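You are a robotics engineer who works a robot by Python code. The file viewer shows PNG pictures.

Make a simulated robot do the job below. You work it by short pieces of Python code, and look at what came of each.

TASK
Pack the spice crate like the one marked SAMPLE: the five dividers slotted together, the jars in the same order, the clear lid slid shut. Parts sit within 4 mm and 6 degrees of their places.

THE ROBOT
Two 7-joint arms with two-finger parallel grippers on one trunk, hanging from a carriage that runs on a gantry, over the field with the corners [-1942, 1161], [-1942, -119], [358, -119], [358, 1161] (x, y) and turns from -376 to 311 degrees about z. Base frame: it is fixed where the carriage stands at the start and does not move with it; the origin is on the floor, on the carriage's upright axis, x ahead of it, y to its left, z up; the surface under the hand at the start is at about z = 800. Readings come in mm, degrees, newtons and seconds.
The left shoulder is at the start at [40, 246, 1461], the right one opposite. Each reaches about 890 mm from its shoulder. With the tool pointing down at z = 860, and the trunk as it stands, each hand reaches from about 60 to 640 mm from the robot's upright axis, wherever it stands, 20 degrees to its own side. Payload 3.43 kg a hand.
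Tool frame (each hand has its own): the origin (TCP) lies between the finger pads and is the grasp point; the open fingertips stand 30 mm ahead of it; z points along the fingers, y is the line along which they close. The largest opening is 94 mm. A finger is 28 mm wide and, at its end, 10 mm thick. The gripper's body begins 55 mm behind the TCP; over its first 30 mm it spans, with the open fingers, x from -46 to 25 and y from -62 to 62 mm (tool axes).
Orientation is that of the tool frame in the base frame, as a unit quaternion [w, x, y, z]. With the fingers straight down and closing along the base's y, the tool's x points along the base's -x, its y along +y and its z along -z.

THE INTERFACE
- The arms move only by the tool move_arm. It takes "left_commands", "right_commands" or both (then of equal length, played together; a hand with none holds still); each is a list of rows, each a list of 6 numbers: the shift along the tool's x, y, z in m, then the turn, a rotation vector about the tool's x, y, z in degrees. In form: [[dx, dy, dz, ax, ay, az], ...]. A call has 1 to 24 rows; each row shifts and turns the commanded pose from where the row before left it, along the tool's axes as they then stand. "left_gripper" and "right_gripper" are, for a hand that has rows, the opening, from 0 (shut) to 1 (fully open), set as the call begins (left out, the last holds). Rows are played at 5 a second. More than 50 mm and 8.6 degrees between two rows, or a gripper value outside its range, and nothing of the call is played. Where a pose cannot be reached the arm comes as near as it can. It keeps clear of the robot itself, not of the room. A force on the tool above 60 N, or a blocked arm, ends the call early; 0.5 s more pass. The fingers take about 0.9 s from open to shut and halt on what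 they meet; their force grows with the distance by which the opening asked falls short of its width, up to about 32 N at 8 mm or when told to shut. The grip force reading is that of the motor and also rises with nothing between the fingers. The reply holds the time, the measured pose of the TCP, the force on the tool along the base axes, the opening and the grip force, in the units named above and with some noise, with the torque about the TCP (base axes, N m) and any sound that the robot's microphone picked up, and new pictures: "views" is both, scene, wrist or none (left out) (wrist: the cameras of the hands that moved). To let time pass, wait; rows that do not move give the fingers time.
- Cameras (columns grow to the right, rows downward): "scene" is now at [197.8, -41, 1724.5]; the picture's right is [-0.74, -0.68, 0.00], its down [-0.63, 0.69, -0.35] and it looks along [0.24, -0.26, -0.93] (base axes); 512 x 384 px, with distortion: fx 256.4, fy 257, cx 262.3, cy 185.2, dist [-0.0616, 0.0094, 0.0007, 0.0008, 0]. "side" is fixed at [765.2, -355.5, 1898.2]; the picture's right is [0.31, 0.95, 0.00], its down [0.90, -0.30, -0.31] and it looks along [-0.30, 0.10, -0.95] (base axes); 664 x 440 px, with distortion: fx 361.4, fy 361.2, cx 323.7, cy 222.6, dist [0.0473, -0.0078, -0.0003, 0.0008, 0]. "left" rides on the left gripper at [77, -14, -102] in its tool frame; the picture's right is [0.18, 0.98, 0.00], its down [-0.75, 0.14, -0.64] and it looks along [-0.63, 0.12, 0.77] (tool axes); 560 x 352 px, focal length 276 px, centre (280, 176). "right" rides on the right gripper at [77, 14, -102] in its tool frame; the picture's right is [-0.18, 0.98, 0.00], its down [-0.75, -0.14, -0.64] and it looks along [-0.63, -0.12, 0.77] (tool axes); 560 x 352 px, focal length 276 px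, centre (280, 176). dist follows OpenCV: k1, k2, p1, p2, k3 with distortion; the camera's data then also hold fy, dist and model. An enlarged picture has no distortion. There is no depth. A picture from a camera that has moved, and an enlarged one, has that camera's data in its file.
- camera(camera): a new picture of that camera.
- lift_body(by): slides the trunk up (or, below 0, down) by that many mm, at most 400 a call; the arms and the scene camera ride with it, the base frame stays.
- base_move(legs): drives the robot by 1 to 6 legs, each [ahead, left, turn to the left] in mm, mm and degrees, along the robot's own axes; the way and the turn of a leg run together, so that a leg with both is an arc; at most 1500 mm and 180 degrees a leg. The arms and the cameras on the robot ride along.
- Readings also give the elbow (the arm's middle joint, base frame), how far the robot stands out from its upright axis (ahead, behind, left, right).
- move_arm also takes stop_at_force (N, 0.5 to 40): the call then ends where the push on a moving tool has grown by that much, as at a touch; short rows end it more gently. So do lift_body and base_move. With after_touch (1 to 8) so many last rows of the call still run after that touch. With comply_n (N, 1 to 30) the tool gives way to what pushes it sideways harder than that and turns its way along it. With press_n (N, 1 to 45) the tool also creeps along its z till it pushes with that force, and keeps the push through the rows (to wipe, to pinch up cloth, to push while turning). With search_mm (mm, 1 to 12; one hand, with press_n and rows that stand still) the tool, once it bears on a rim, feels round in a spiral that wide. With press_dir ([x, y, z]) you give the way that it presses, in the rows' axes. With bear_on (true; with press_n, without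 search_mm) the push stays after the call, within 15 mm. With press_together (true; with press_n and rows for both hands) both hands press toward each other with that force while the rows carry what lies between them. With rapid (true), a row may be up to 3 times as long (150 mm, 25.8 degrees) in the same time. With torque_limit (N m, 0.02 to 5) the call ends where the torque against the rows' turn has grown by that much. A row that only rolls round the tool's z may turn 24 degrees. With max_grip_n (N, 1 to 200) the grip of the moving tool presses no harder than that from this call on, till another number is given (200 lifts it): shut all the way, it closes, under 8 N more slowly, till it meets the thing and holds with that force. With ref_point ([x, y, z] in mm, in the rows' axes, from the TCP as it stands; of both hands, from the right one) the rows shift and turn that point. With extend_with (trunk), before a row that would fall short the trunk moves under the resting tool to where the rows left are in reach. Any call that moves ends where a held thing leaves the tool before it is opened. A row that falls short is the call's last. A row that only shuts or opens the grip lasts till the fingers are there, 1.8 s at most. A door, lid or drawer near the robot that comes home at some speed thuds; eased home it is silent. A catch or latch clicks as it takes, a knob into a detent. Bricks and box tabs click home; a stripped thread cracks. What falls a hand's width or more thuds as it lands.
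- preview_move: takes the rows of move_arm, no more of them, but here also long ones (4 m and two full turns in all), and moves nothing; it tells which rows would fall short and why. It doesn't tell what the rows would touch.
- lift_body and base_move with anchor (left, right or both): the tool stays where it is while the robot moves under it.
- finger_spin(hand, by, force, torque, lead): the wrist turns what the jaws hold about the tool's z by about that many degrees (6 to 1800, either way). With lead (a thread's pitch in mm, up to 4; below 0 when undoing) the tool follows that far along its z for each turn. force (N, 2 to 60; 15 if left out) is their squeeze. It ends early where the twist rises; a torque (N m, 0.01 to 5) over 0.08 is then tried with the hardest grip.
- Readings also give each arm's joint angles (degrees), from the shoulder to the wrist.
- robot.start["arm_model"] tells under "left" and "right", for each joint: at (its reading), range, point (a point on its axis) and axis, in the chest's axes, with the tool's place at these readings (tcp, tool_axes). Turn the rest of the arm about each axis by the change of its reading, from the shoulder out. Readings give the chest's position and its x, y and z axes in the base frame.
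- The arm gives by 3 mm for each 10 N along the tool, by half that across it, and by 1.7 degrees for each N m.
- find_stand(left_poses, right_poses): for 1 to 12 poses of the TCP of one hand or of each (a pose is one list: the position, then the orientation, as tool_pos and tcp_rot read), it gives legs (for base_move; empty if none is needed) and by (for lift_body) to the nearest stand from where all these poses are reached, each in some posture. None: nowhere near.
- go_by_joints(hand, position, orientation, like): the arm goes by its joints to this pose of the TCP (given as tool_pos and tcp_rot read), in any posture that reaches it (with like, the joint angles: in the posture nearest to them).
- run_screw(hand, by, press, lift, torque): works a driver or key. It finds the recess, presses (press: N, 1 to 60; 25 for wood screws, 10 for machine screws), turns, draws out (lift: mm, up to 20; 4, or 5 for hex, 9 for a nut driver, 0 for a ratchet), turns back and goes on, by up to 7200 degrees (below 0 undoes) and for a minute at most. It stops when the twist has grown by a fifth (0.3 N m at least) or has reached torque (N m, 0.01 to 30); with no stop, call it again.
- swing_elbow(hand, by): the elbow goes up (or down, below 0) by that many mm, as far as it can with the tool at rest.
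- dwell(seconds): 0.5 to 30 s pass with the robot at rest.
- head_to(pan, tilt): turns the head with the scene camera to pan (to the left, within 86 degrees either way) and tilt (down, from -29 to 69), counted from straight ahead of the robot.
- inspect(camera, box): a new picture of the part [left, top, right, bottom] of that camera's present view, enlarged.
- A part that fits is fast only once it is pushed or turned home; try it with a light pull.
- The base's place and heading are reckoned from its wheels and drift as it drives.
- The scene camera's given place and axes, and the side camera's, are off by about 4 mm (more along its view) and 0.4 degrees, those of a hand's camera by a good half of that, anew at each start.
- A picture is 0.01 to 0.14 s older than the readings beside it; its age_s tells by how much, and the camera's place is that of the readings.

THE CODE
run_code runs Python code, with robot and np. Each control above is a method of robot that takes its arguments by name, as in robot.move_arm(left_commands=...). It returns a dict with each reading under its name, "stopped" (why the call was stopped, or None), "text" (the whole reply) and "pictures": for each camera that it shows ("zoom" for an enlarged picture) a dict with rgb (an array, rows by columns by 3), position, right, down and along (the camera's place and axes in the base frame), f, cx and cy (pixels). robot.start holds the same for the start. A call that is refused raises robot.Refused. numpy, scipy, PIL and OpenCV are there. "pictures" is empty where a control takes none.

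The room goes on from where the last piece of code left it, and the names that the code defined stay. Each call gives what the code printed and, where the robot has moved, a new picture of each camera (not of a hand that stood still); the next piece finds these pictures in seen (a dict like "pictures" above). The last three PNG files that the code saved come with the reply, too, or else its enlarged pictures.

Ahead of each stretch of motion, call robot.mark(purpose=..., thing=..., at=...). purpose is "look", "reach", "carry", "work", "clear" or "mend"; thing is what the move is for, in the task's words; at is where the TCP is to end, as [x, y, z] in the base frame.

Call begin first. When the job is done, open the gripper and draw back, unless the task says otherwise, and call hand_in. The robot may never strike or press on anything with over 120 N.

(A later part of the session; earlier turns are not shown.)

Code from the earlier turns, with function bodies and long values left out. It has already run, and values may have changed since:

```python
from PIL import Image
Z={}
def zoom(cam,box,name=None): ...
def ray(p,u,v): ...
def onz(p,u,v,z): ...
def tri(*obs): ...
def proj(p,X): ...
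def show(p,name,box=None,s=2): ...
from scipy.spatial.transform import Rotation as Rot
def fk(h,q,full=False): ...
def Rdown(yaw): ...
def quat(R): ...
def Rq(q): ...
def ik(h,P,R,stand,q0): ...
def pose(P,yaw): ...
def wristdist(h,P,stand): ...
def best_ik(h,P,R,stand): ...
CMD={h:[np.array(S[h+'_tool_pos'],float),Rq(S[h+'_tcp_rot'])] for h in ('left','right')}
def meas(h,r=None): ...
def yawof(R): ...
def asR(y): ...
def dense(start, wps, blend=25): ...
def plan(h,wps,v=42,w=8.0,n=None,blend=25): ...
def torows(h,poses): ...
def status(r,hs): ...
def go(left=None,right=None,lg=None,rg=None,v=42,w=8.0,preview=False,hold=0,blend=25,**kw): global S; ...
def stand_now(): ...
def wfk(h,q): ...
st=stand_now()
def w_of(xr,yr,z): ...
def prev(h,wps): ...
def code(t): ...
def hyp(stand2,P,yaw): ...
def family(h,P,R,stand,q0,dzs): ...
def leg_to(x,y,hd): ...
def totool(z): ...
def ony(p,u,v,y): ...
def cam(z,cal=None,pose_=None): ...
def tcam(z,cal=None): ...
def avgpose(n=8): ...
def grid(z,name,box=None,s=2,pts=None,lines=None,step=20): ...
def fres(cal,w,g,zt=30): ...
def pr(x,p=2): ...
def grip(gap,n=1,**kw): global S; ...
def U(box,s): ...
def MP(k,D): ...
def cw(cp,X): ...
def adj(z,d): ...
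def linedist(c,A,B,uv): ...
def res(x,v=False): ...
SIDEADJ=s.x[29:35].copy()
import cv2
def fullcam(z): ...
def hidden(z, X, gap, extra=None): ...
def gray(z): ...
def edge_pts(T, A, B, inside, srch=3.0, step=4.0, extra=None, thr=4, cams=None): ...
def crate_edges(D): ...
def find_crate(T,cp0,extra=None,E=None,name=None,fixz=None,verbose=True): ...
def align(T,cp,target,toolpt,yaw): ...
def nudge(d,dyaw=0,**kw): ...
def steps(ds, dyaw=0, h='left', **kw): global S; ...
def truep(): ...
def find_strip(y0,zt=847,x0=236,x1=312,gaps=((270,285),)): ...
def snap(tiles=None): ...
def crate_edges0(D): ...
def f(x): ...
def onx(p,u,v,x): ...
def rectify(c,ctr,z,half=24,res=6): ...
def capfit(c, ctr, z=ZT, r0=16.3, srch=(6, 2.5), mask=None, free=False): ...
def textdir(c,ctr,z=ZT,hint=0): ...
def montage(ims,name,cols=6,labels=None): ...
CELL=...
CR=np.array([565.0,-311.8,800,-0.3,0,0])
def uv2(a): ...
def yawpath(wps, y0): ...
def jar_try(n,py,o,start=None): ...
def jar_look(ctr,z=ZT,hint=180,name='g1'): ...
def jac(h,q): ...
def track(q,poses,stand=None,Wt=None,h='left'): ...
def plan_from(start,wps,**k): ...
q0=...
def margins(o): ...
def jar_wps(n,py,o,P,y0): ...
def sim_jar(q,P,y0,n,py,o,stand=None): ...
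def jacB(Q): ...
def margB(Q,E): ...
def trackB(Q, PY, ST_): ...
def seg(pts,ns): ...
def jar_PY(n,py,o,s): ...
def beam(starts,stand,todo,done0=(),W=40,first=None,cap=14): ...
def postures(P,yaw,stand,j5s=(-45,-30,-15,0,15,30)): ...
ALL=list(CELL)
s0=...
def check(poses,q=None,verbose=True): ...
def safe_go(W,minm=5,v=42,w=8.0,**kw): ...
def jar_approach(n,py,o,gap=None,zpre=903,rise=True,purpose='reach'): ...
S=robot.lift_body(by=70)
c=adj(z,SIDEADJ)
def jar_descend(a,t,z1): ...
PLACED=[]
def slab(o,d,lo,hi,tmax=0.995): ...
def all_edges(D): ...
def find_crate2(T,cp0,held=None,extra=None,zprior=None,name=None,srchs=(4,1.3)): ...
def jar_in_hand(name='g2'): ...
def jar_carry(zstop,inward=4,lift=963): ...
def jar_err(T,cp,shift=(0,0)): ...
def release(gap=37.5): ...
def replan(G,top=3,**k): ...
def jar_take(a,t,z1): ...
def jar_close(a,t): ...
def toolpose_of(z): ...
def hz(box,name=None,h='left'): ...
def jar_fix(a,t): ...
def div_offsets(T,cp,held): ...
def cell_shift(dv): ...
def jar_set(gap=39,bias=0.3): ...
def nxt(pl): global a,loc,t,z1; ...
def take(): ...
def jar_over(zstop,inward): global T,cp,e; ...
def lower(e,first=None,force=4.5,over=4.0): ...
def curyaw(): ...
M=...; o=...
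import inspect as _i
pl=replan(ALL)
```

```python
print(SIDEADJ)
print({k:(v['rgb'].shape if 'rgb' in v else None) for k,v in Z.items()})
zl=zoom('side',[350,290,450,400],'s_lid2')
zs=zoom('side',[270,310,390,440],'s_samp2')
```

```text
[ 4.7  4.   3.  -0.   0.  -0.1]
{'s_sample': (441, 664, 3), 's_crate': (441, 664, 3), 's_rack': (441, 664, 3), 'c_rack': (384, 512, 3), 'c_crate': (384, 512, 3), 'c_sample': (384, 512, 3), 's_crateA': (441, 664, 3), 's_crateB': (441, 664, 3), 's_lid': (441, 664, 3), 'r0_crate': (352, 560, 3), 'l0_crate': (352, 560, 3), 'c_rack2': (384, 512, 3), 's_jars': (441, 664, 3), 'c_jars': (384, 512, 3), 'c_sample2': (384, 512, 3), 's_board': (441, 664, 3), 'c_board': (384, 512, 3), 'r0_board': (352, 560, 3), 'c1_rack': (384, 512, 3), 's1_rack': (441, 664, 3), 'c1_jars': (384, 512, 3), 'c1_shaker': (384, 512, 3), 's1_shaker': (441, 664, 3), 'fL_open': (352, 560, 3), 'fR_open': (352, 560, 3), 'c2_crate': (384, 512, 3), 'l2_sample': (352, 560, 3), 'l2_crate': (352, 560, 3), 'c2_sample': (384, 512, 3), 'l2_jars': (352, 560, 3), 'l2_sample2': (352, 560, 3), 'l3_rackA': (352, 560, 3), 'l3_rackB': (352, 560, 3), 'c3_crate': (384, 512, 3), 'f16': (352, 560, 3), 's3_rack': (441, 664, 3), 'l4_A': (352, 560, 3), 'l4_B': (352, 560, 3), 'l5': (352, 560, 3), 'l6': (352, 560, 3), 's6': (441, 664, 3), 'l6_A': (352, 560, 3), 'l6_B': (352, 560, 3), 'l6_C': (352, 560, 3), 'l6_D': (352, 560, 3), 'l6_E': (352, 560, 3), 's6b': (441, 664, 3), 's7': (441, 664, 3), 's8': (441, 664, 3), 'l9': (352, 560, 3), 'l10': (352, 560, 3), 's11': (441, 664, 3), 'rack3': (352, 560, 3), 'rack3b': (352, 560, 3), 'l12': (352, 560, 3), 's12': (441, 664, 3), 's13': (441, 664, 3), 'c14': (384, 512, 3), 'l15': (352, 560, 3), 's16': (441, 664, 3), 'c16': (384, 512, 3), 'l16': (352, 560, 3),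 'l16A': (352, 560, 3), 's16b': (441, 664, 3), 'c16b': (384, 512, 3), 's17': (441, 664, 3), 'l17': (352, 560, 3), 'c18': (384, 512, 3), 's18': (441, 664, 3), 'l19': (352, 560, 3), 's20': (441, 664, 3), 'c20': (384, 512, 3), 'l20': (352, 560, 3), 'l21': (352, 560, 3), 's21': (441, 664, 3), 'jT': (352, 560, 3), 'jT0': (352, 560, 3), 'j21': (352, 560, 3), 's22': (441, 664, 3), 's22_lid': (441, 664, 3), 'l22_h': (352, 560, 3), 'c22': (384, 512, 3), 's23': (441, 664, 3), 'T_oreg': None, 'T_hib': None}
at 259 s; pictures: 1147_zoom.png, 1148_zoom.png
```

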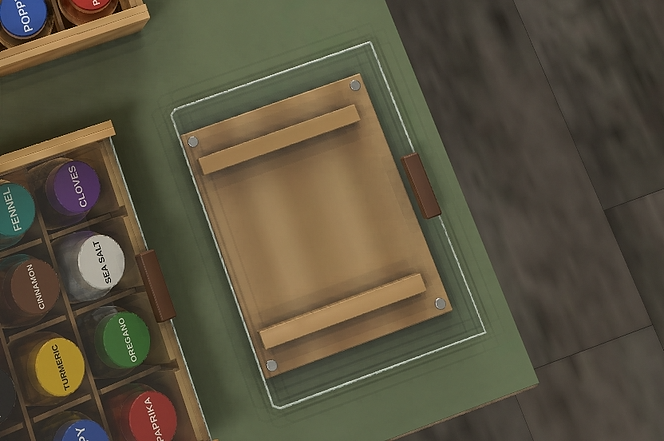

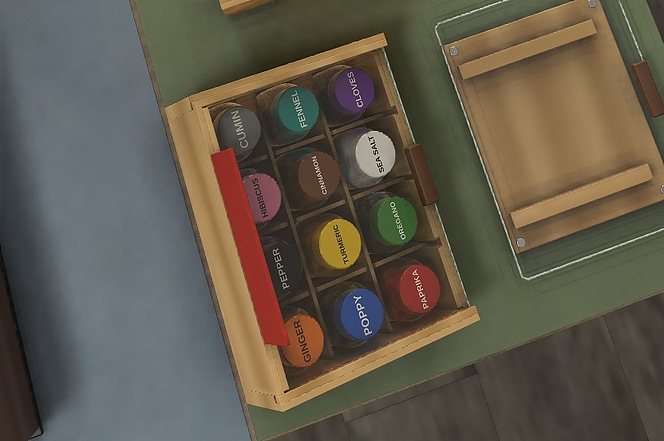

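```python
z1_=zoom('side',[400,315,450,360],'s_tab')
z2_=zoom('side',[325,340,375,385],'s_tabS')
c1_=zoom('scene',[80,140,180,230],'c_lid3')
for k in ['c_sample','c2_sample','c_sample2']:
    print(k,Z[k]['position'],Z[k]['f'])
montage
```

```text
c_sample [ 197.8  -41.  1724.5] 863.8
c2_sample [ 420.2 -137.6 1763.8] 1248.3
c_sample2 [ 197.8  -41.  1724.5] 1360.0
at 259 s; pictures: 1149_zoom.png, 1150_zoom.png, 1151_zoom.png
```

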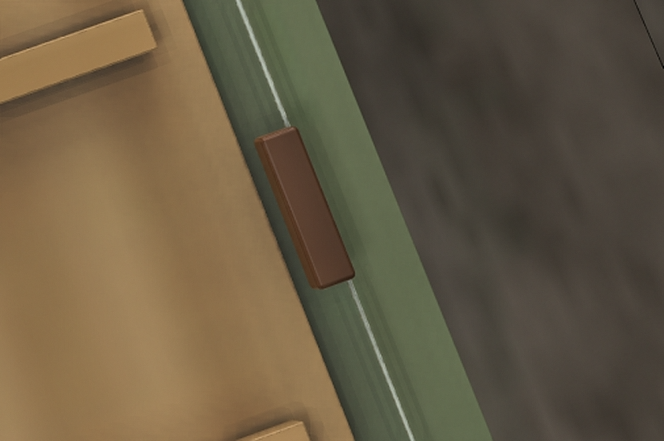

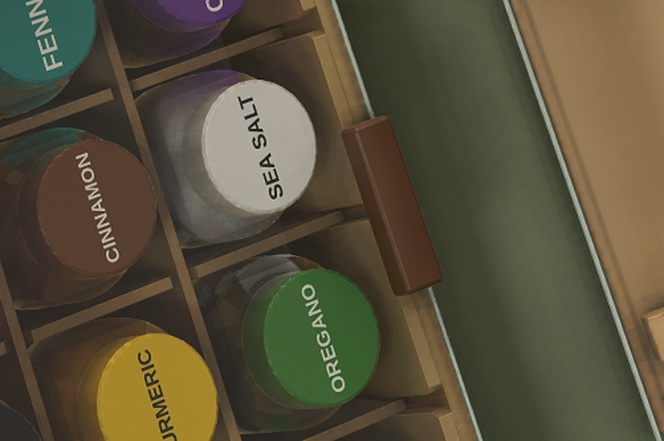

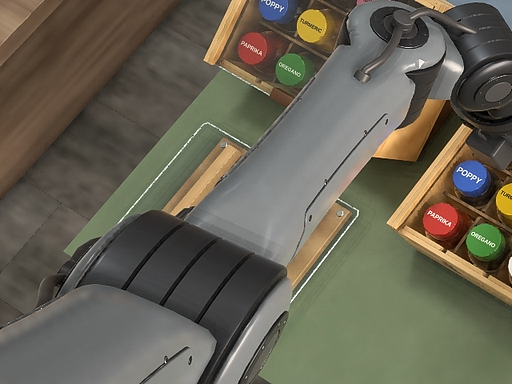

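```python
grid(Z['c_sample'],'g1',None,2)
grid(Z['c2_sample'],'g2',None,2)
grid(Z['l2_sample2'],'g3',None,2)
```

```text
at 259 s; pictures: g1.png, g2.png, g3.png
```

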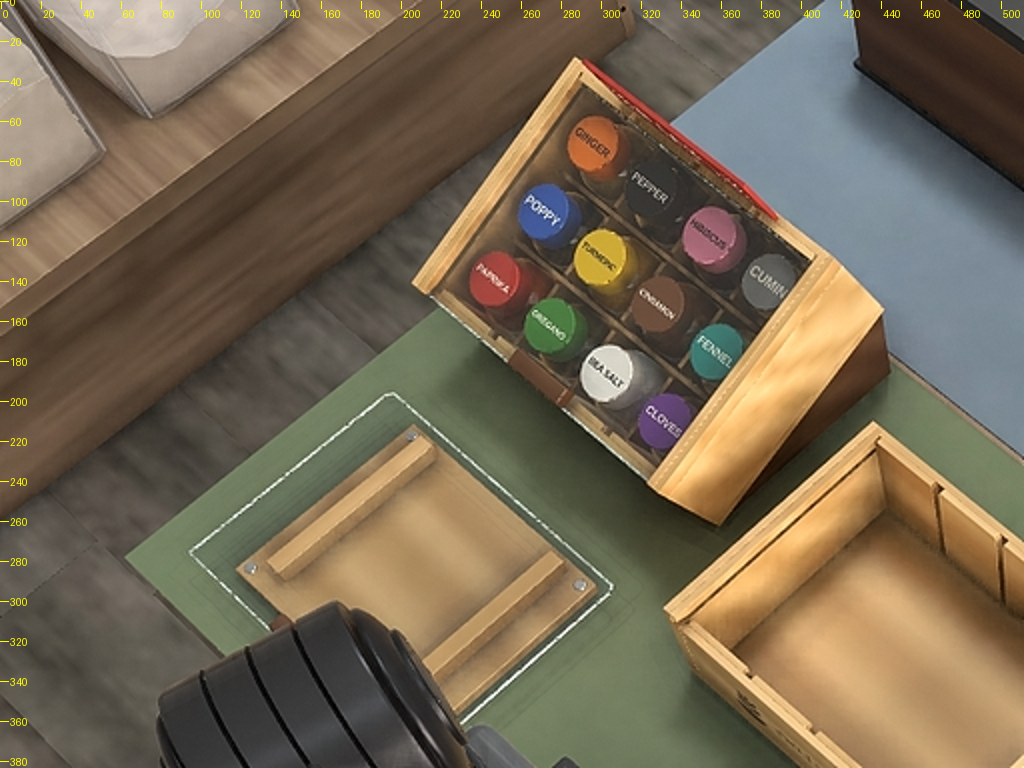

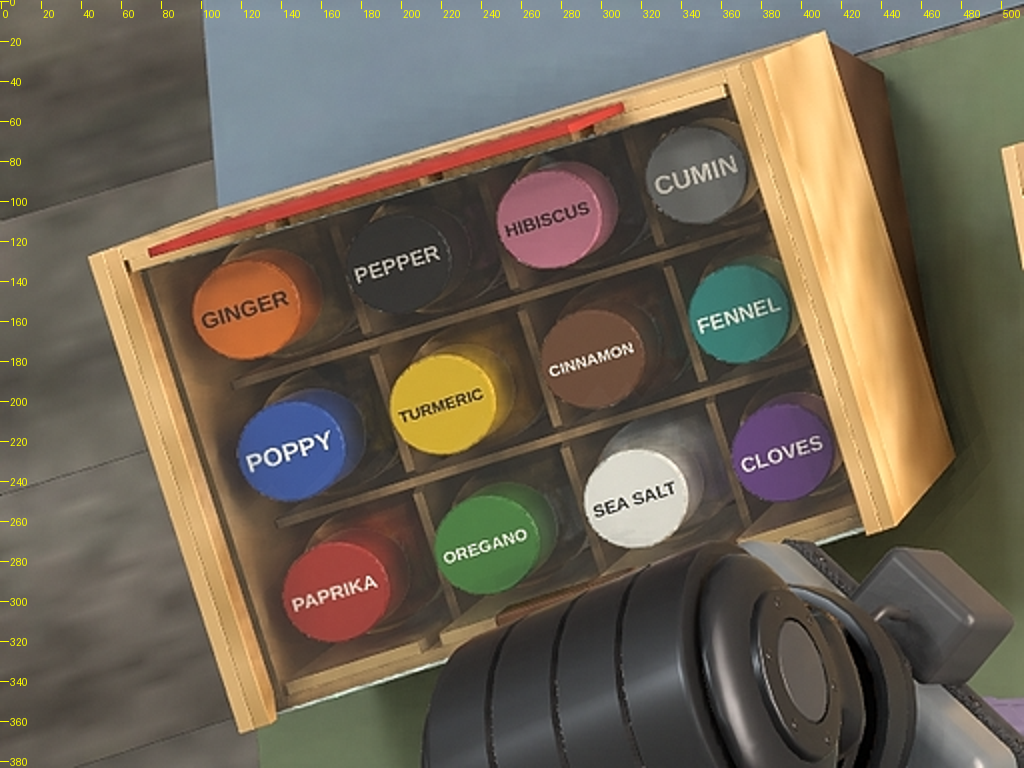

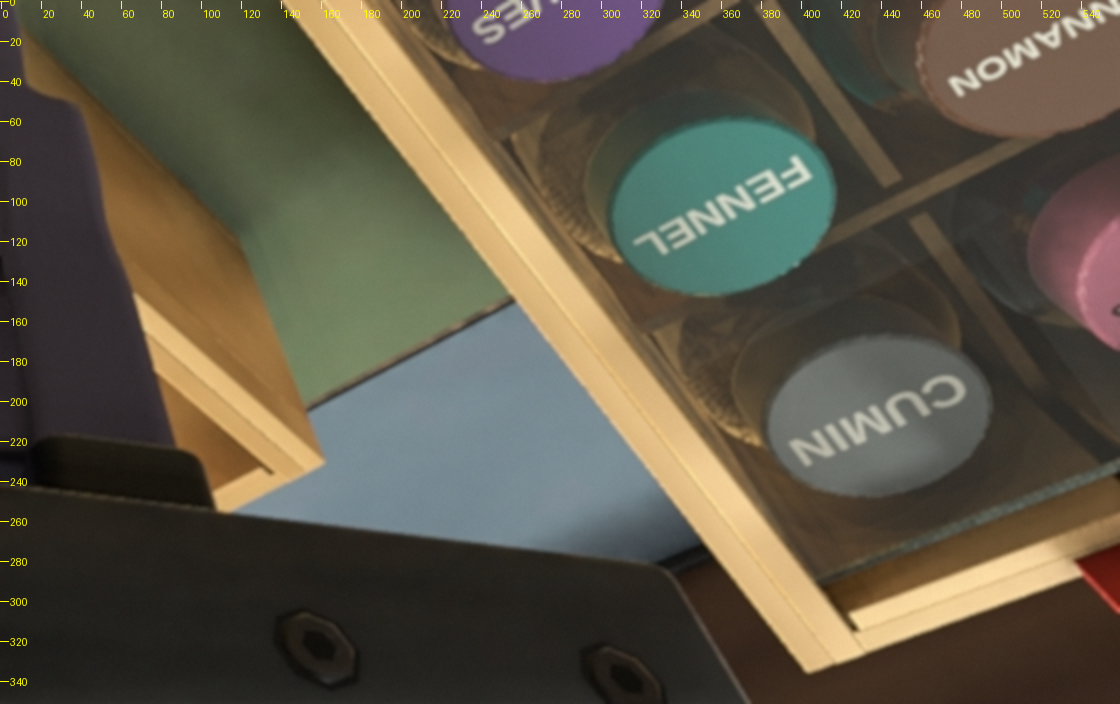

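```python
sc=robot.camera(camera='scene')['pictures']['scene']
for P in [(457,-229,872),(673,-230,872)]:
    print(proj(sc,np.array(P,float)))
za=zoom('scene',[185,200,225,230],'c_mouthA')
zb=zoom('scene',[145,178,185,208],'c_mouthB')
```

```text
[203.7 218.6]
[159.9 191.9]
at 259 s; pictures: 1153_zoom.png, 1154_zoom.png
```

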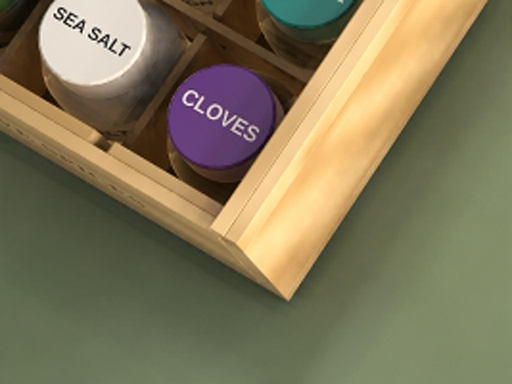

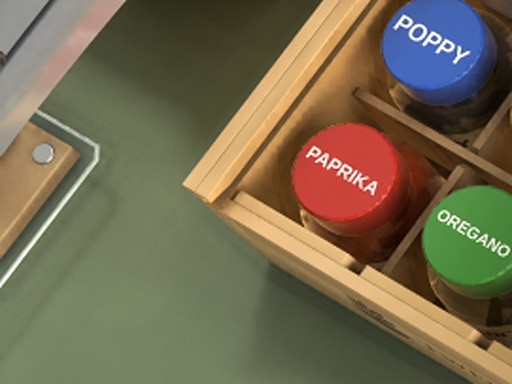

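```python
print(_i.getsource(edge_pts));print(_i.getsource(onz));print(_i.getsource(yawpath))
sl=adj(Z['s_lid2'],SIDEADJ)
for nm,p in dict(a=(371,42),b=(485,332),c=(277,408),d=(175,109)).items(): print(nm,onz(sl,p,820).round(1))
st=adj(Z['s_tab'],SIDEADJ)
for p in [(263,138),(297,127),(355,277),(321,289)]: print(onz(st,p,835).round(1))
for p in [(255,143),(311,288)]: print(onz(st,p,820).round(1))
import itertools
q0=np.array(S['left_joint angles']);s0=stand_now();print(s0)
def lidsim(cands,I):
    # I: intermediate pose at the old stand
    P0=np.r_[CMD['left'][0],curyaw()]
    pre=seg([P0,np.r_[P0[:2],930,P0[3]],I],[2,12])
    Q1,M1=trackB(q0[None].astype(float),pre[None],np.array([s0]))
    ST=np.array(cands,float);B=len(ST);PY=[]
    rel=Rot.from_euler('z',-s0[2],degrees=True).apply(I[:3]-[s0[0],s0[1],s0[3]])
    starts=[]
    for x,y,hd,cz in ST:
        p=Rot.from_euler('z',hd,degrees=True).apply(rel)+[x,y,cz];st_=np.r_[p,I[3]+hd-s0[2]];starts.append(st_)
        PY.append(seg([st_,np.array([839,-82,930,0.]),np.array([839,-82,852,0.]),np.array([839,-62,901,0.]),np.array([565,-62,901,0.]),np.array([565,-238,899,0.]),np.array([565,-238,960,0.])],[10,3,3,8,6,2]))
    Q,M=trackB(np.repeat(Q1,B,0),np.array(PY),ST)
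    return M1[0],M,np.array(starts),Q
c=list(itertools.product([130,180,230,280,330,355],[70,120,170,220,270],[-105,-95,-85,-75,-65,-55,-45],[1569]))
M1,M,starts,Q=lidsim(c,np.array([590,-330,1000,-45.]))
print(M1.round())
o=np.argsort(-M.min(1))[:25]
for i in o: print(c[i],M[i].round().astype(int),starts[i].round(),Q[i].round())
```

```text
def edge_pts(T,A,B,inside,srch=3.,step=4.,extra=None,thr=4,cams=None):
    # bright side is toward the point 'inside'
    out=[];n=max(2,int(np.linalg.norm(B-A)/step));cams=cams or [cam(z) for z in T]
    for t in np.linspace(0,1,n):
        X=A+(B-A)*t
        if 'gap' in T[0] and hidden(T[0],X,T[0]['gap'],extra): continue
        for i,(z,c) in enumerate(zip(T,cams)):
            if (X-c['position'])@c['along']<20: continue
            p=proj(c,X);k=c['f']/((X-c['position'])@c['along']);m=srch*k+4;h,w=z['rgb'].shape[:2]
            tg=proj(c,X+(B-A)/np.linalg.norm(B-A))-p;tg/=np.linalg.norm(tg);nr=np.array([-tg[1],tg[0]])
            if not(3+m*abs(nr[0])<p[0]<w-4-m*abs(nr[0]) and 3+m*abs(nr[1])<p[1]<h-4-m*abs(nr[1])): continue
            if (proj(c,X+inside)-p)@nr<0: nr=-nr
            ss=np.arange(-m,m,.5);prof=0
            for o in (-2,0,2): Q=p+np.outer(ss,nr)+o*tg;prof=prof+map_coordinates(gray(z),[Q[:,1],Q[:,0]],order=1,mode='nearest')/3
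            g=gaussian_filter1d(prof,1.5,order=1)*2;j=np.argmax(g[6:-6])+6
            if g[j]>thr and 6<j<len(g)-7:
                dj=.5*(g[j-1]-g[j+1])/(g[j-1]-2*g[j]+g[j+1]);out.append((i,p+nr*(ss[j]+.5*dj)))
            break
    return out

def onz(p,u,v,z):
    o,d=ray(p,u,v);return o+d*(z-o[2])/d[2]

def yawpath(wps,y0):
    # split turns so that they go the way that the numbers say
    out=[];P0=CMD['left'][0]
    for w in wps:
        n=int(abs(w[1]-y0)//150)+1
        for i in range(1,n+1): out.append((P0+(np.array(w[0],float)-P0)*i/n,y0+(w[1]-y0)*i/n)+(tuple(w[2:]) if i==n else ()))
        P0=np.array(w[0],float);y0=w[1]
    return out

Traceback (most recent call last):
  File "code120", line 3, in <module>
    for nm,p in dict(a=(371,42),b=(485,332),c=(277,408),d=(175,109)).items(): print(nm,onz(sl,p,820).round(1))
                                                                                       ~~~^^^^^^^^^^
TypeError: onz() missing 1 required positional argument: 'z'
at 259 s; pictures: none, as the robot has not moved
```

```python
sl=adj(Z['s_lid2'],SIDEADJ)
for nm,p in dict(a=(371,42),b=(485,332),c=(277,408),d=(175,109)).items(): print(nm,onz(sl,*p,820).round(1))
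st=adj(Z['s_tab'],SIDEADJ)
for p in [(263,138),(297,127),(355,277),(321,289)]: print(onz(st,*p,835).round(1))
for p in [(255,143),(311,288)]: print(onz(st,*p,820).round(1))
import itertools
q0=np.array(S['left_joint angles']);s0=stand_now();print(s0)
def lidsim(cands,I):
    # I: intermediate pose at the old stand
    P0=np.r_[CMD['left'][0],curyaw()]
    pre=seg([P0,np.r_[P0[:2],930,P0[3]],I],[2,12])
    Q1,M1=trackB(q0[None].astype(float),pre[None],np.array([s0]))
    ST=np.array(cands,float);B=len(ST);PY=[]
    rel=Rot.from_euler('z',-s0[2],degrees=True).apply(I[:3]-[s0[0],s0[1],s0[3]])
    starts=[]
    for x,y,hd,cz in ST:
        p=Rot.from_euler('z',hd,degrees=True).apply(rel)+[x,y,cz];st_=np.r_[p,I[3]+hd-s0[2]];starts.append(st_)
        PY.append(seg([st_,np.array([839,-82,930,0.]),np.array([839,-82,852,0.]),np.array([839,-62,901,0.]),np.array([565,-62,901,0.]),np.array([565,-238,899,0.]),np.array([565,-238,960,0.])],[10,3,3,8,6,2]))
    Q,M=trackB(np.repeat(Q1,B,0),np.array(PY),ST)
    return M1[0],M,np.array(starts),Q
c=list(itertools.product([130,180,230,280,330,355],[70,120,170,220,270],[-105,-95,-85,-75,-65,-55,-45],[1569]))
M1,M,starts,Q=lidsim(c,np.array([590,-330,1000,-45.]))
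print(M1.round())
o=np.argsort(-M.min(1))[:25]
for i in o: print(c[i],M[i].round().astype(int),starts[i].round(),Q[i].round())
```

```text
a [736.6 -76.8 820. ]
b [941.9 -77.9 820. ]
c [ 941.4 -230.4  820. ]
d [ 736.2 -228.1  820. ]
[817.5 -89.3 835. ]
[817.8 -78.9 835. ]
[860.7 -79.4 835. ]
[860.6 -89.8 835. ]
[818.8 -88.4 820. ]
[860.8 -88.8 820. ]
(131.0, 70.5, np.float64(-95.10624172054028), 1568.8)
[68. 32. 22. 23. 23. 47.]
(280, 220, -85, 1569) [50 20 25 25 62 19] [ 802.  -94. 1000.  -35.] [ 10.   2.  -0.  70. -12. -80. -83.]
(330, 270, -95, 1569) [50 28 25 24 62 17] [ 790. -130. 1000.  -45.] [ 11.   2.   4.  69. -10. -80. -80.]
(230, 120, -75, 1569) [43 17 25 25 59 16] [ 799.  -98. 1000.  -25.] [  2.   2.  -2.  80. -14. -82. -89.]
(355, 270, -95, 1569) [50 32 25 24 62 16] [ 815. -130. 1000.  -45.] [ 12.   2.   1.  69.  -8. -80. -78.]
(280, 270, -95, 1569) [50 15 25 25 62 17] [ 740. -130. 1000.  -45.] [ 11.   4.  10.  68. -13. -80. -83.]
(230, 70, -75, 1569) [36 25 24 25 59 15] [ 799. -148. 1000.  -25.] [ -7.   2.   1.  89. -12. -82. -93.]
(230, 170, -85, 1569) [44 15 25 25 60 18] [ 752. -144. 1000.  -35.] [  3.   3.   8.  79. -15. -82. -88.]
(280, 170, -85, 1569) [42 30 25 25 62 15] [ 802. -144. 1000.  -35.] [  1.   1.   1.  81. -10. -82. -86.]
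(280, 170, -75, 1569) [49 21 25 25 62 15] [ 849.  -48. 1000.  -25.] [  9.   0. -10.  72. -11. -81. -84.]
(330, 270, -85, 1569) [58 15 26 25 62 14] [ 852.  -44. 1000.  -35.] [ 20.  -0.  -7.  57.  -9. -77. -79.]
(280, 70, -75, 1569) [34 37 24 24 61 14] [ 849. -148. 1000.  -25.] [ -8.   2.  -8.  91.  -6. -82. -91.]
(230, 70, -65, 1569) [43 15 25 25 57 13] [ 828.  -46. 1000.  -15.] [  1.   2. -10.  81. -14. -82. -91.]
(330, 220, -85, 1569) [50 31 25 24 62 13] [ 852.  -94. 1000.  -35.] [ 10.   0.  -7.  70.  -8. -80. -80.]
(355, 220, -95, 1569) [42 41 25 24 62 13] [ 815. -180. 1000.  -45.] [  2.   1.   1.  80.  -6. -82. -80.]
(330, 220, -95, 1569) [42 37 25 24 62 12] [ 790. -180. 1000.  -45.] [  2.   1.   4.  80.  -8. -82. -82.]
(280, 120, -85, 1569) [34 36 24 24 62 12] [ 802. -194. 1000.  -35.] [ -7.   1.   2.  90.  -7. -82. -90.]
(280, 120, -75, 1569) [42 31 25 25 61 12] [ 849.  -98. 1000.  -25.] [  0.   1.  -9.  82.  -9. -82. -87.]
(355, 270, -85, 1569) [58 15 26 24 62 11] [ 877.  -44. 1000.  -35.] [ 20.  -2. -10.  57.  -8. -77. -78.]
(280, 220, -95, 1569) [43 27 25 24 62 11] [ 740. -180. 1000.  -45.] [  2.   2.  12.  79. -12. -82. -85.]
(230, 120, -85, 1569) [37 24 24 25 61 11] [ 752. -194. 1000.  -35.] [ -6.   1.  10.  88. -14. -82. -92.]
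(330, 220, -75, 1569) [57 18 26 24 62 11] [ 899.    2. 1000.  -25.] [ 18.  -4. -16.  59.  -8. -77. -80.]
(330, 170, -85, 1569) [42 39 25 24 62 11] [ 852. -144. 1000.  -35.] [  1.   1.  -7.  81.  -6. -82. -83.]
(280, 120, -65, 1569) [50 21 25 25 62 10] [ 878.    4. 1000.  -15.] [  8.  -1. -19.  73. -10. -81. -86.]
(230, 220, -95, 1569) [45 10 25 25 60 12] [ 690. -180. 1000.  -45.] [  4.   4.  19.  77. -17. -81. -87.]
(355, 220, -85, 1569) [50 34 25 24 62 10] [ 877.  -94. 1000.  -35.] [ 10.  -1. -10.  70.  -7. -80. -78.]
at 259 s; pictures: none, as the robot has not moved
```

```python
for I in [np.array([590,-355,970,-90.]),np.array([590,-350,970,-45.]),np.array([590,-345,970,-20.])]:
    c=list(itertools.product([260,280,300,320],[160,180,200,220,240],[-95,-90,-87,-85,-80],[1569]))
    M1,M,starts,Q=lidsim(c,I)
    print(I,M1.round())
    o=np.argsort(-M.min(1))[:6]
    for i in o: print('  ',c[i],M[i].round().astype(int),starts[i].round(),Q[i].round())
```

```text
[ 590. -355.  970.  -90.] [70. 32. 20. 41. 23. 86.]
   (260, 200, -85, 1569) [47 19 22 27 38 19] [ 787. -138.  970.  -80.] [  7.   2.   3.  74. -11. -81. -87.]
   (280, 220, -87, 1569) [48 22 22 27 38 18] [ 794. -137.  970.  -82.] [  9.   2.   2.  72. -10. -81. -85.]
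   (260, 180, -80, 1569) [47 19 22 27 38 18] [ 814. -111.  970.  -75.] [  7.   1.  -2.  74. -10. -81. -88.]
   (280, 200, -85, 1569) [46 24 22 27 38 18] [ 807. -138.  970.  -80.] [  7.   1.   0.  75. -10. -81. -86.]
   (280, 220, -85, 1569) [50 20 22 28 38 18] [ 807. -118.  970.  -80.] [ 10.   2.  -0.  70.  -9. -80. -86.]
   (280, 200, -87, 1569) [45 26 22 27 39 18] [ 794. -157.  970.  -82.] [  5.   2.   2.  76. -10. -81. -86.]
[ 590. -350.  970.  -45.] [69. 32. 31. 30. 23. 59.]
   (260, 200, -85, 1569) [47 19 35 27 58 18] [ 786. -133.  970.  -35.] [  7.   2.   3.  74. -10. -81. -88.]
   (260, 180, -80, 1569) [47 19 35 27 58 18] [ 813. -106.  970.  -30.] [  7.   1.  -2.  74. -10. -81. -88.]
   (280, 220, -87, 1569) [48 22 35 27 58 17] [ 794. -132.  970.  -37.] [  9.   2.   2.  72.  -9. -81. -86.]
   (280, 220, -85, 1569) [50 20 36 28 58 17] [ 806. -113.  970.  -35.] [ 10.   1.  -0.  70.  -9. -80. -86.]
   (280, 200, -85, 1569) [46 25 35 27 58 17] [ 806. -133.  970.  -35.] [  7.   1.   0.  75.  -9. -81. -87.]
   (280, 240, -87, 1569) [51 17 36 28 58 18] [ 794. -112.  970.  -37.] [ 12.   2.   1.  67.  -9. -80. -86.]
[ 590. -345.  970.  -20.] [69. 32. 32. 27. 23. 47.]
   (260, 200, -85, 1569) [47 19 46 27 62 18] [ 785. -129.  970.  -10.] [  7.   2.   3.  74. -10. -81. -88.]
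   (260, 180, -80, 1569) [47 19 46 27 62 18] [ 811. -102.  970.   -5.] [  7.   1.  -2.  74. -10. -81. -88.]
   (280, 220, -87, 1569) [48 22 46 27 65 17] [ 793. -127.  970.  -12.] [  9.   2.   2.  72.  -9. -81. -86.]
   (280, 220, -85, 1569) [50 20 46 28 64 17] [ 805. -109.  970.  -10.] [ 10.   1.  -0.  70.  -9. -80. -86.]
   (280, 240, -87, 1569) [51 17 46 28 64 18] [ 793. -107.  970.  -12.] [ 12.   2.   1.  67.  -9. -80. -86.]
   (280, 200, -85, 1569) [46 25 46 27 65 17] [ 805. -129.  970.  -10.] [  7.   1.   0.  75.  -8. -81. -87.]
at 259 s; pictures: none, as the robot has not moved
```

```python
P=CMD['left'][0];y0=curyaw()
robot.mark(purpose='clear',thing='pepper jar',at=[590,-350,970])
r=safe_go([([P[0],P[1],928],y0,10),([590,-350,970],-45)])
T=snap();Z['T_full']=T;cp=find_crate2(T,CR,name='g1')
zs=zoom('side',[275,225,365,315],'s_full')
```

```text
margins {'j1': 69, 'j4': 32, 'j5': 31, 'j6': 31, 'j7': 23, 'el': 60} end q [3, 14, 34, 71, -51, -77, -115]
t 260.6 stopped: None
  left P [ 591.1 -351.7  969.8] yaw -45.03 err [ 1.1 -1.7 -0.2] [ 0.    0.   -0.03] F [-0.4, -0.2, 0.4] T [-0.02, 0.03, 0.0] gap 38.0 grip 0.0 q [4, 15, 33, 71, -51, -77, -115]
  rows 8 took 2.0
crate [ 565.82 -312.43  800.32   -0.27] sd [0.05 0.06 0.12 0.04] xm:6/0.4 xp:23/-0.1 front:21/-0.1 bi0:9/-0.1 fi0:5/-0.1 bi1:4/0.0 bi2:9/0.1 fi2:6/-0.0 bi3:3/0.2 fi3:9/0.1 L0-:6/0.1 L1-:4/1.1 S2-0:8/0.1 S2-1:8/0.1 S2-2:9/-0.1 L0+:33/0.0 L1+:5/0.9 S2+0:8/0.2 S2+1:9/0.1 S2+2:8/0.0
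at 261 s; pictures: scene, left, side, g1.png
```

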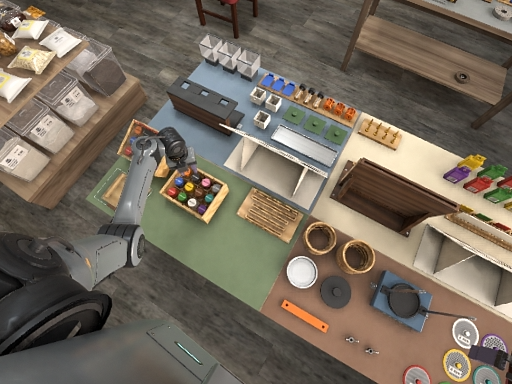

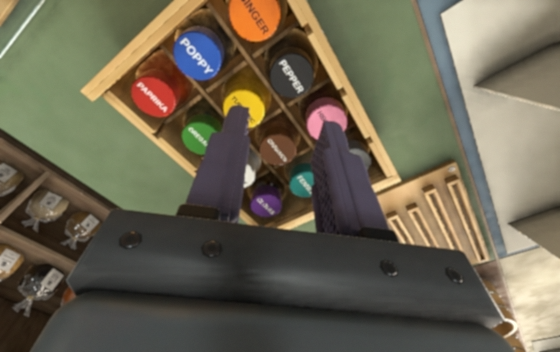

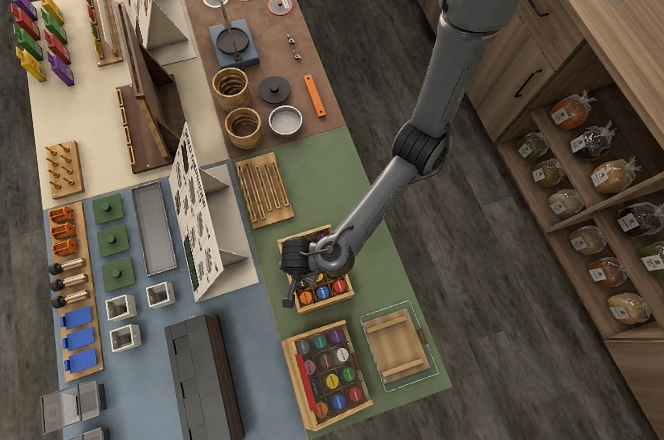

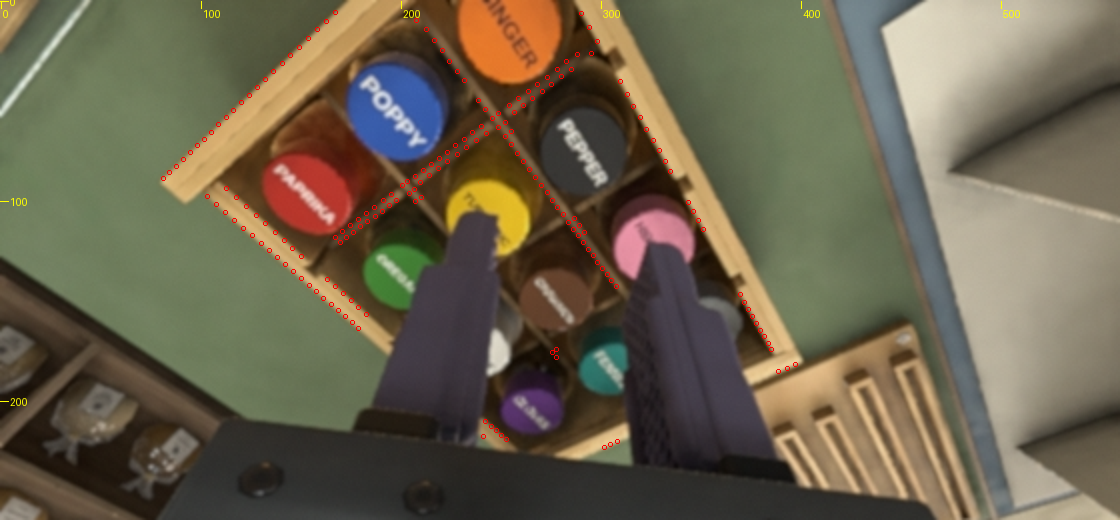

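```python
za=hz([240,180,330,236],'gA')
zb=hz([70,60,150,112],'gB')
zc=hz([330,160,410,210],'gC')
for z,n in ((za,'g1'),(zb,'g2'),(zc,'g3')): grid(z,n,None,2)
```

```text
at 261 s; pictures: g1.png, g2.png, g3.png
```

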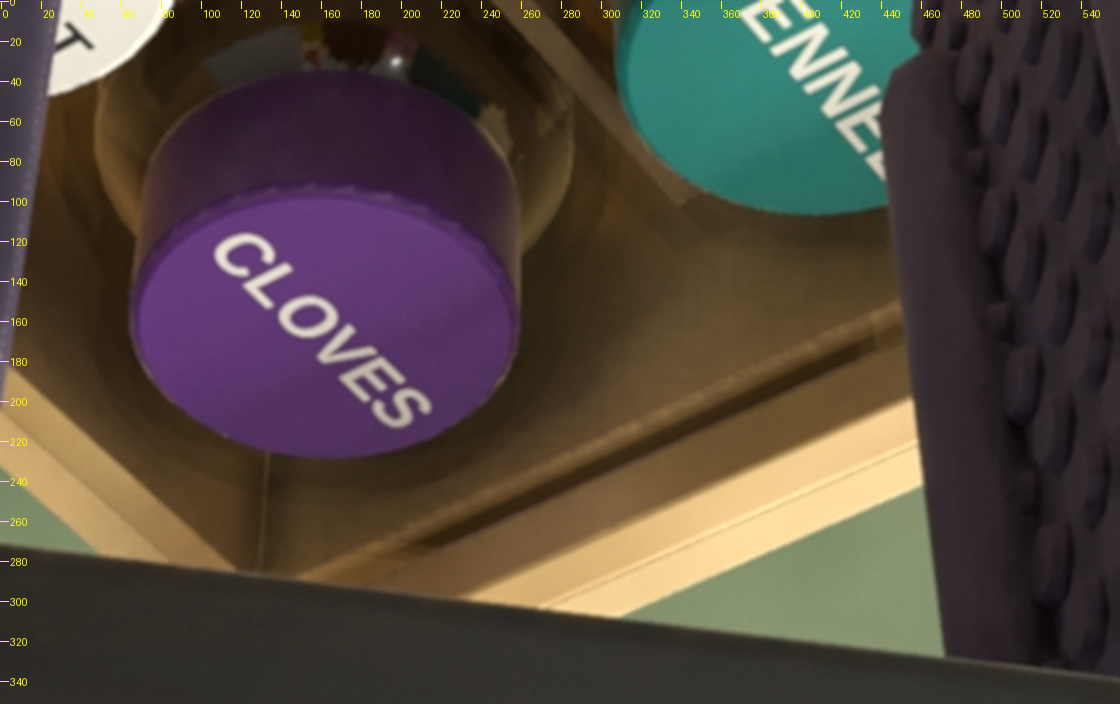

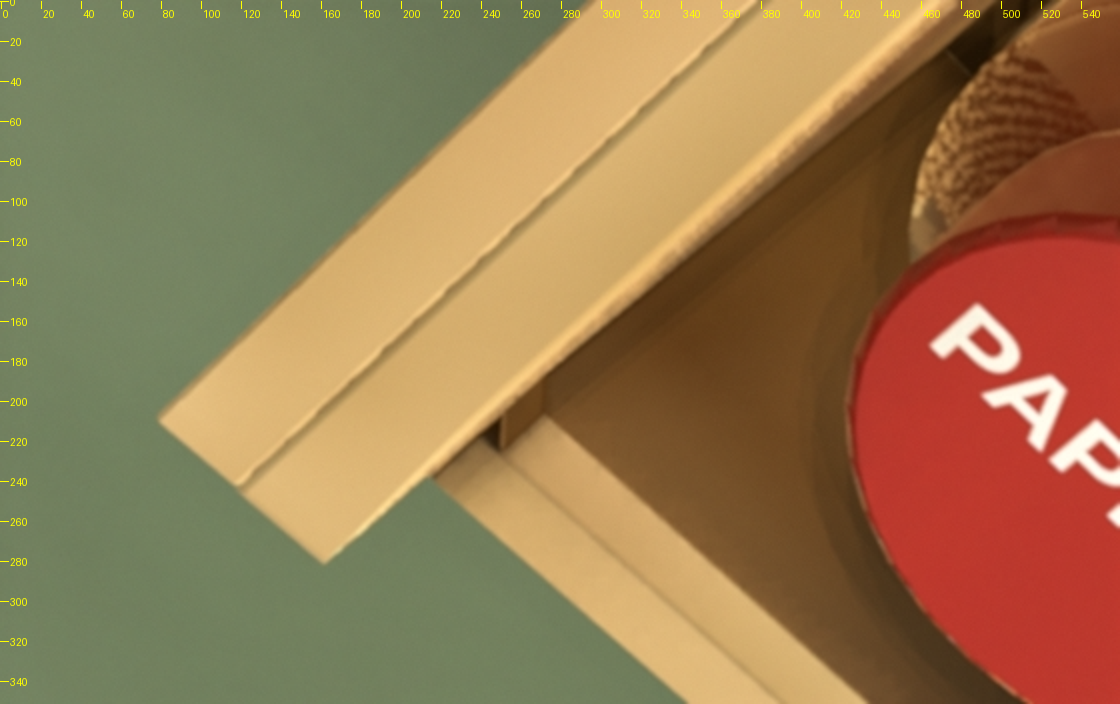

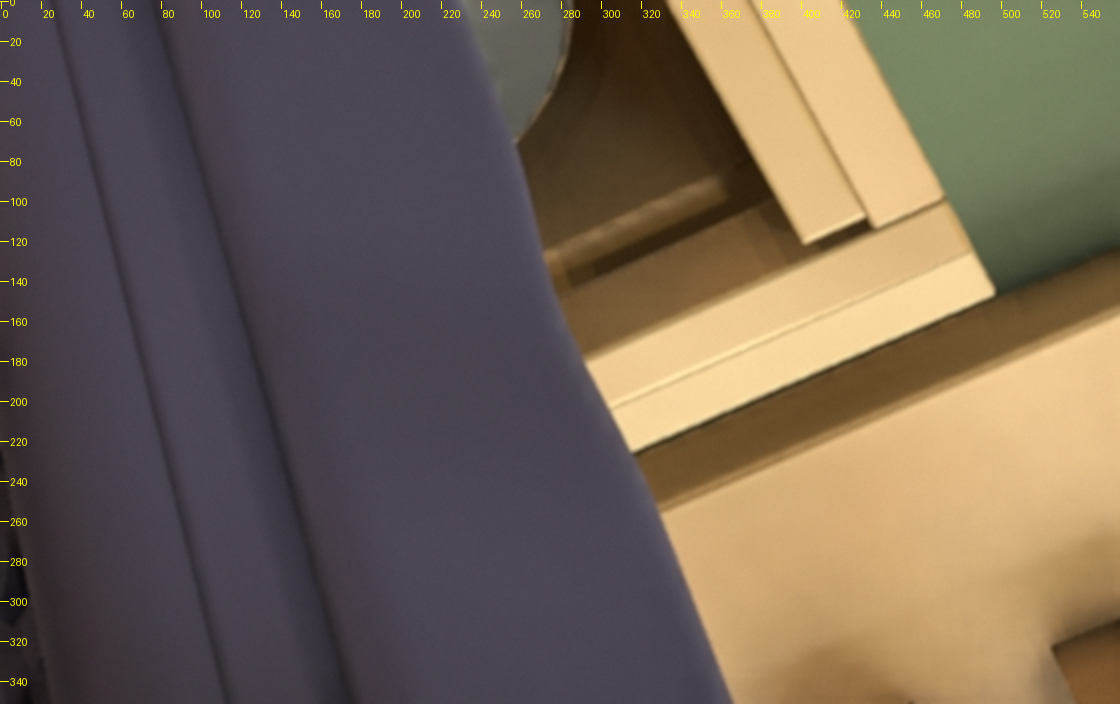

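```python
def rectplane(c,O,U_,V_,ur,vr,res=12,name=None,mark=5):
    from PIL import ImageDraw
    us=np.arange(ur[0],ur[1],1/res)+.5/res;vs=np.arange(vr[1],vr[0],-1/res)-.5/res;A,B=np.meshgrid(us,vs)
    Q=O+A[...,None]*U_+B[...,None]*V_-c['position'];d=Q@c['along']
    im=cv2.remap(c['rgb'],(c['f']*(Q@c['right'])/d+c['cx']).astype(np.float32),(c['f']*(Q@c['down'])/d+c['cy']).astype(np.float32),cv2.INTER_CUBIC)
    I_=Image.fromarray(im);dr=ImageDraw.Draw(I_)
    for v in range(int(np.ceil(vr[0])),int(vr[1])+1):
        y=(vr[1]-v)*res
        if res>=6 or v%mark==0: dr.line([(0,y),(12 if v%mark==0 else 5,y)],fill=(0,255,255))
        if v%mark==0: dr.text((14,y-5),str(v),fill=(0,255,255))
    for u in range(int(np.ceil(ur[0])),int(ur[1])+1):
        x=(u-ur[0])*res
        if res>=6 or u%mark==0: dr.line([(x,0),(x,12 if u%mark==0 else 5)],fill=(0,255,255))
        if u%mark==0: dr.text((x+2,12),str(u),fill=(0,255,255))
    if name: I_.save(name+'.png')
    return im,us,vs
def cframe(cp):
    O=cw(cp,np.zeros(3));return O,cw(cp,np.array([1.,0,0]))-O,cw(cp,np.array([0,1.,0]))-O,np.array([0,0,1.])
O,ex,ey,ez=cframe(cp)
im,us,vs=rectplane(cam(Z['gA']),O-98.5*ex,ey,ez,(10,85),(55,85),14,'g1')
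g=im.astype(float).mean(2)[:,(us>30)&(us<55)].mean(1)
print([(round(v,1),int(x)) for v,x in zip(vs[::7],g[::7])])
rectplane(cam(Z['gC']),O-98.5*ex,ey,ez,(-85,-35),(55,85),14,'g2');
rectplane(cam(Z['gB']),O+66*ez,ex,ey,(75,115),(55,95),14,'g3');
```

```text
[(np.float64(85.0), 99), (np.float64(84.5), 105), (np.float64(84.0), 109), (np.float64(83.5), 115), (np.float64(83.0), 117), (np.float64(82.5), 117), (np.float64(82.0), 124), (np.float64(81.5), 119), (np.float64(81.0), 123), (np.float64(80.5), 128), (np.float64(80.0), 132), (np.float64(79.5), 136), (np.float64(79.0), 140), (np.float64(78.5), 145), (np.float64(78.0), 145), (np.float64(77.5), 119), (np.float64(77.0), 99), (np.float64(76.5), 86), (np.float64(76.0), 87), (np.float64(75.5), 88), (np.float64(75.0), 88), (np.float64(74.5), 87), (np.float64(74.0), 87), (np.float64(73.5), 86), (np.float64(73.0), 86), (np.float64(72.5), 85), (np.float64(72.0), 83), (np.float64(71.5), 82), (np.float64(71.0), 73), (np.float64(70.5), 48), (np.float64(70.0), 36), (np.float64(69.5), 36), (np.float64(69.0), 38), (np.float64(68.5), 53), (np.float64(68.0), 68), (np.float64(67.5), 78), (np.float64(67.0), 87), (np.float64(66.5), 84), (np.float64(66.0), 74), (np.float64(65.5), 67), (np.float64(65.0), 66), (np.float64(64.5), 64), (np.float64(64.0), 63), (np.float64(63.5), 62), (np.float64(63.0), 61), (np.float64(62.5), 58), (np.float64(62.0), 55), (np.float64(61.5), 54), (np.float64(61.0), 52), (np.float64(60.5), 50), (np.float64(60.0), 49), (np.float64(59.5), 47), (np.float64(59.0), 46), (np.float64(58.5), 45), (np.float64(58.0), 44), (np.float64(57.5), 43), (np.float64(57.0), 44), (np.float64(56.5), 47), (np.float64(56.0), 50), (np.float64(55.5), 52)]
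at 261 s; pictures: g1.png, g2.png, g3.png
```

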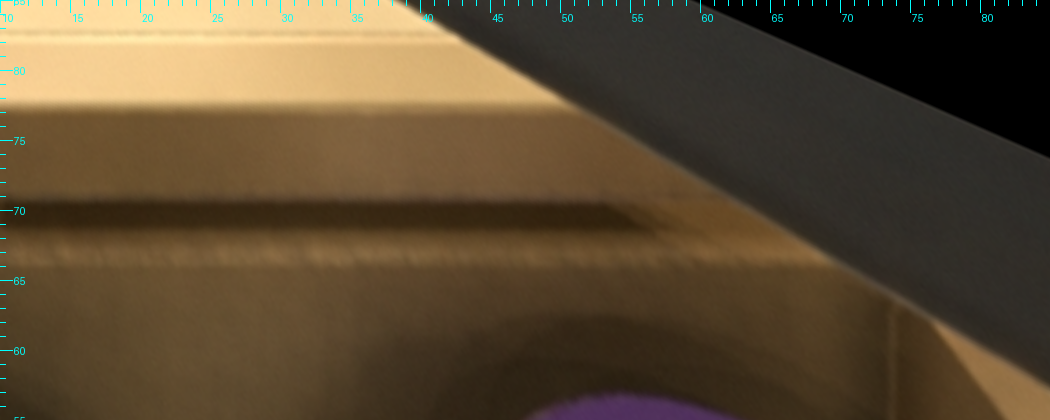

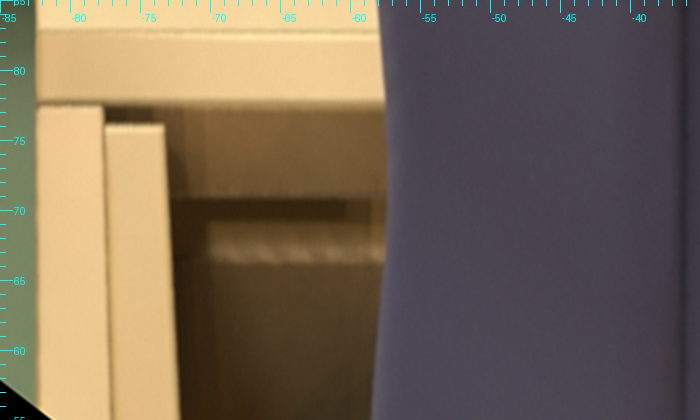

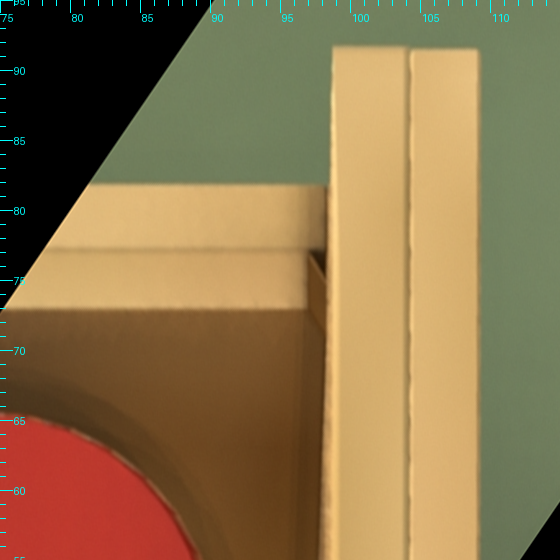

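```python
robot.mark(purpose='reach',thing='clear lid',at=[839,-84,852])
leg=leg_to(280,200,-85);print(leg)
S=robot.base_move(legs=[leg]);print(S['text'])
CMD['left']=[meas('left')[0],Rdown(yawof(meas('left')[1]))];CMD['right']=list(meas('right'))
print(stand_now(),CMD['left'][0],curyaw())
```

```text
[-129.8062964636843, 149.07304810036635, 10.106241720540282]
time_s: 262.4
left_tool_pos: [802.7, -133.5, 970.0]
left_tcp_rot: [0.0, 0.953, -0.302, 0.001]
left_ft_force: [-0.7, -0.6, -0.7]
left_torque: [0.02, -0.02, 0.0]
left_finger_gap: 38.0
left_grasp_force: 0.1
left_joint angles: [3.5, 14.6, 33.1, 70.6, -50.7, -76.8, -114.8]
left_elbow: [629.1, 145.4, 1245.9]
right_tool_pos: [-155.5, -178.5, 1256.3]
right_tcp_rot: [0.001, 0.676, 0.737, 0.0]
right_ft_force: [-0.1, -0.1, 0.6]
right_torque: [-0.03, -0.01, 0.01]
right_finger_gap: 93.8
right_grasp_force: 0.1
right_joint angles: [-47.5, 94.3, 36.5, 117.6, -78.9, -2.5, 120.3]
right_elbow: [-294.6, 62.4, 1582.2]
trunk travel left (down, up): [-722.0, 59.0]
robot x, y, heading: [275.2, 201.5, -85.1]
stands out: [439.0, 94.0, 590.0, 654.0]
chest position: [277.1, 201.3, 1568.6]
chest axes: [[0.0862, -0.9963, 0.0], [0.9963, 0.0862, 0.0001], [-0.0001, 0.0, 1.0]]
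head pan, tilt: [35.0, 68.8]
(277.1, 201.3, np.float64(-85.05507628207712), 1568.6) [ 802.7 -133.5  970. ] -35.16622726977029
at 262 s; pictures: scene, right, left, side
```

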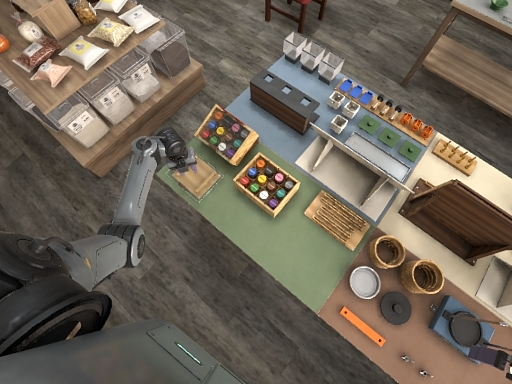

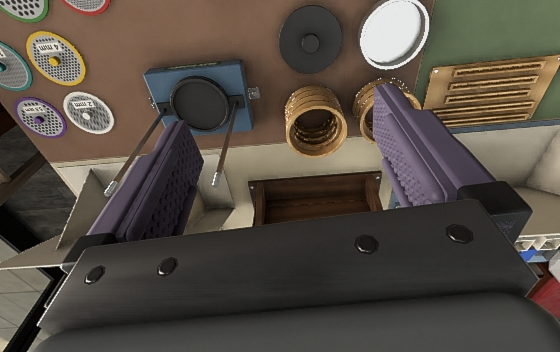

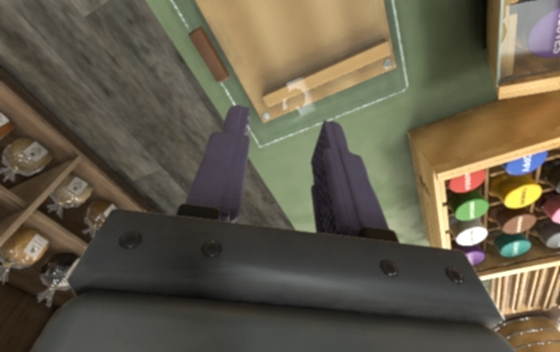

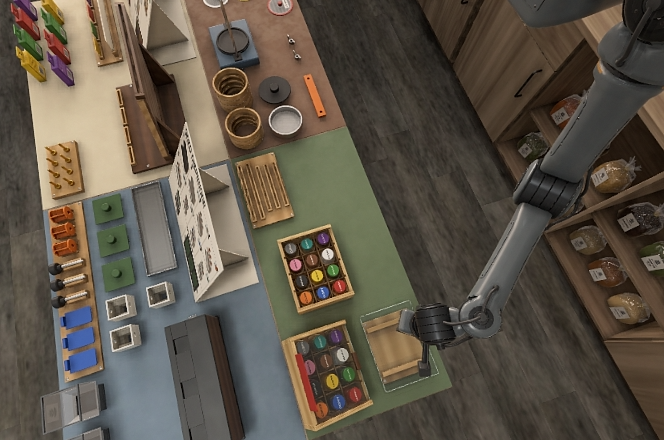

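```python
zs=zoom('side',[265,222,370,316],'s_full')
zc=zoom('scene',[185,100,315,222],'c_full')
print(CELL)
```

```text
{'paprika': (75, 50), 'oregano': (25, 50), 'salt': (-25, 50), 'cloves': (-75, 50), 'poppy': (75, 0), 'turmeric': (25, 0), 'cinnamon': (-25, 0), 'fennel': (-75, 0), 'ginger': (75, -50), 'pepper': (25, -50), 'hibiscus': (-25, -50), 'cumin': (-75, -50)}
at 262 s; pictures: 1171_zoom.png, 1172_zoom.png
```

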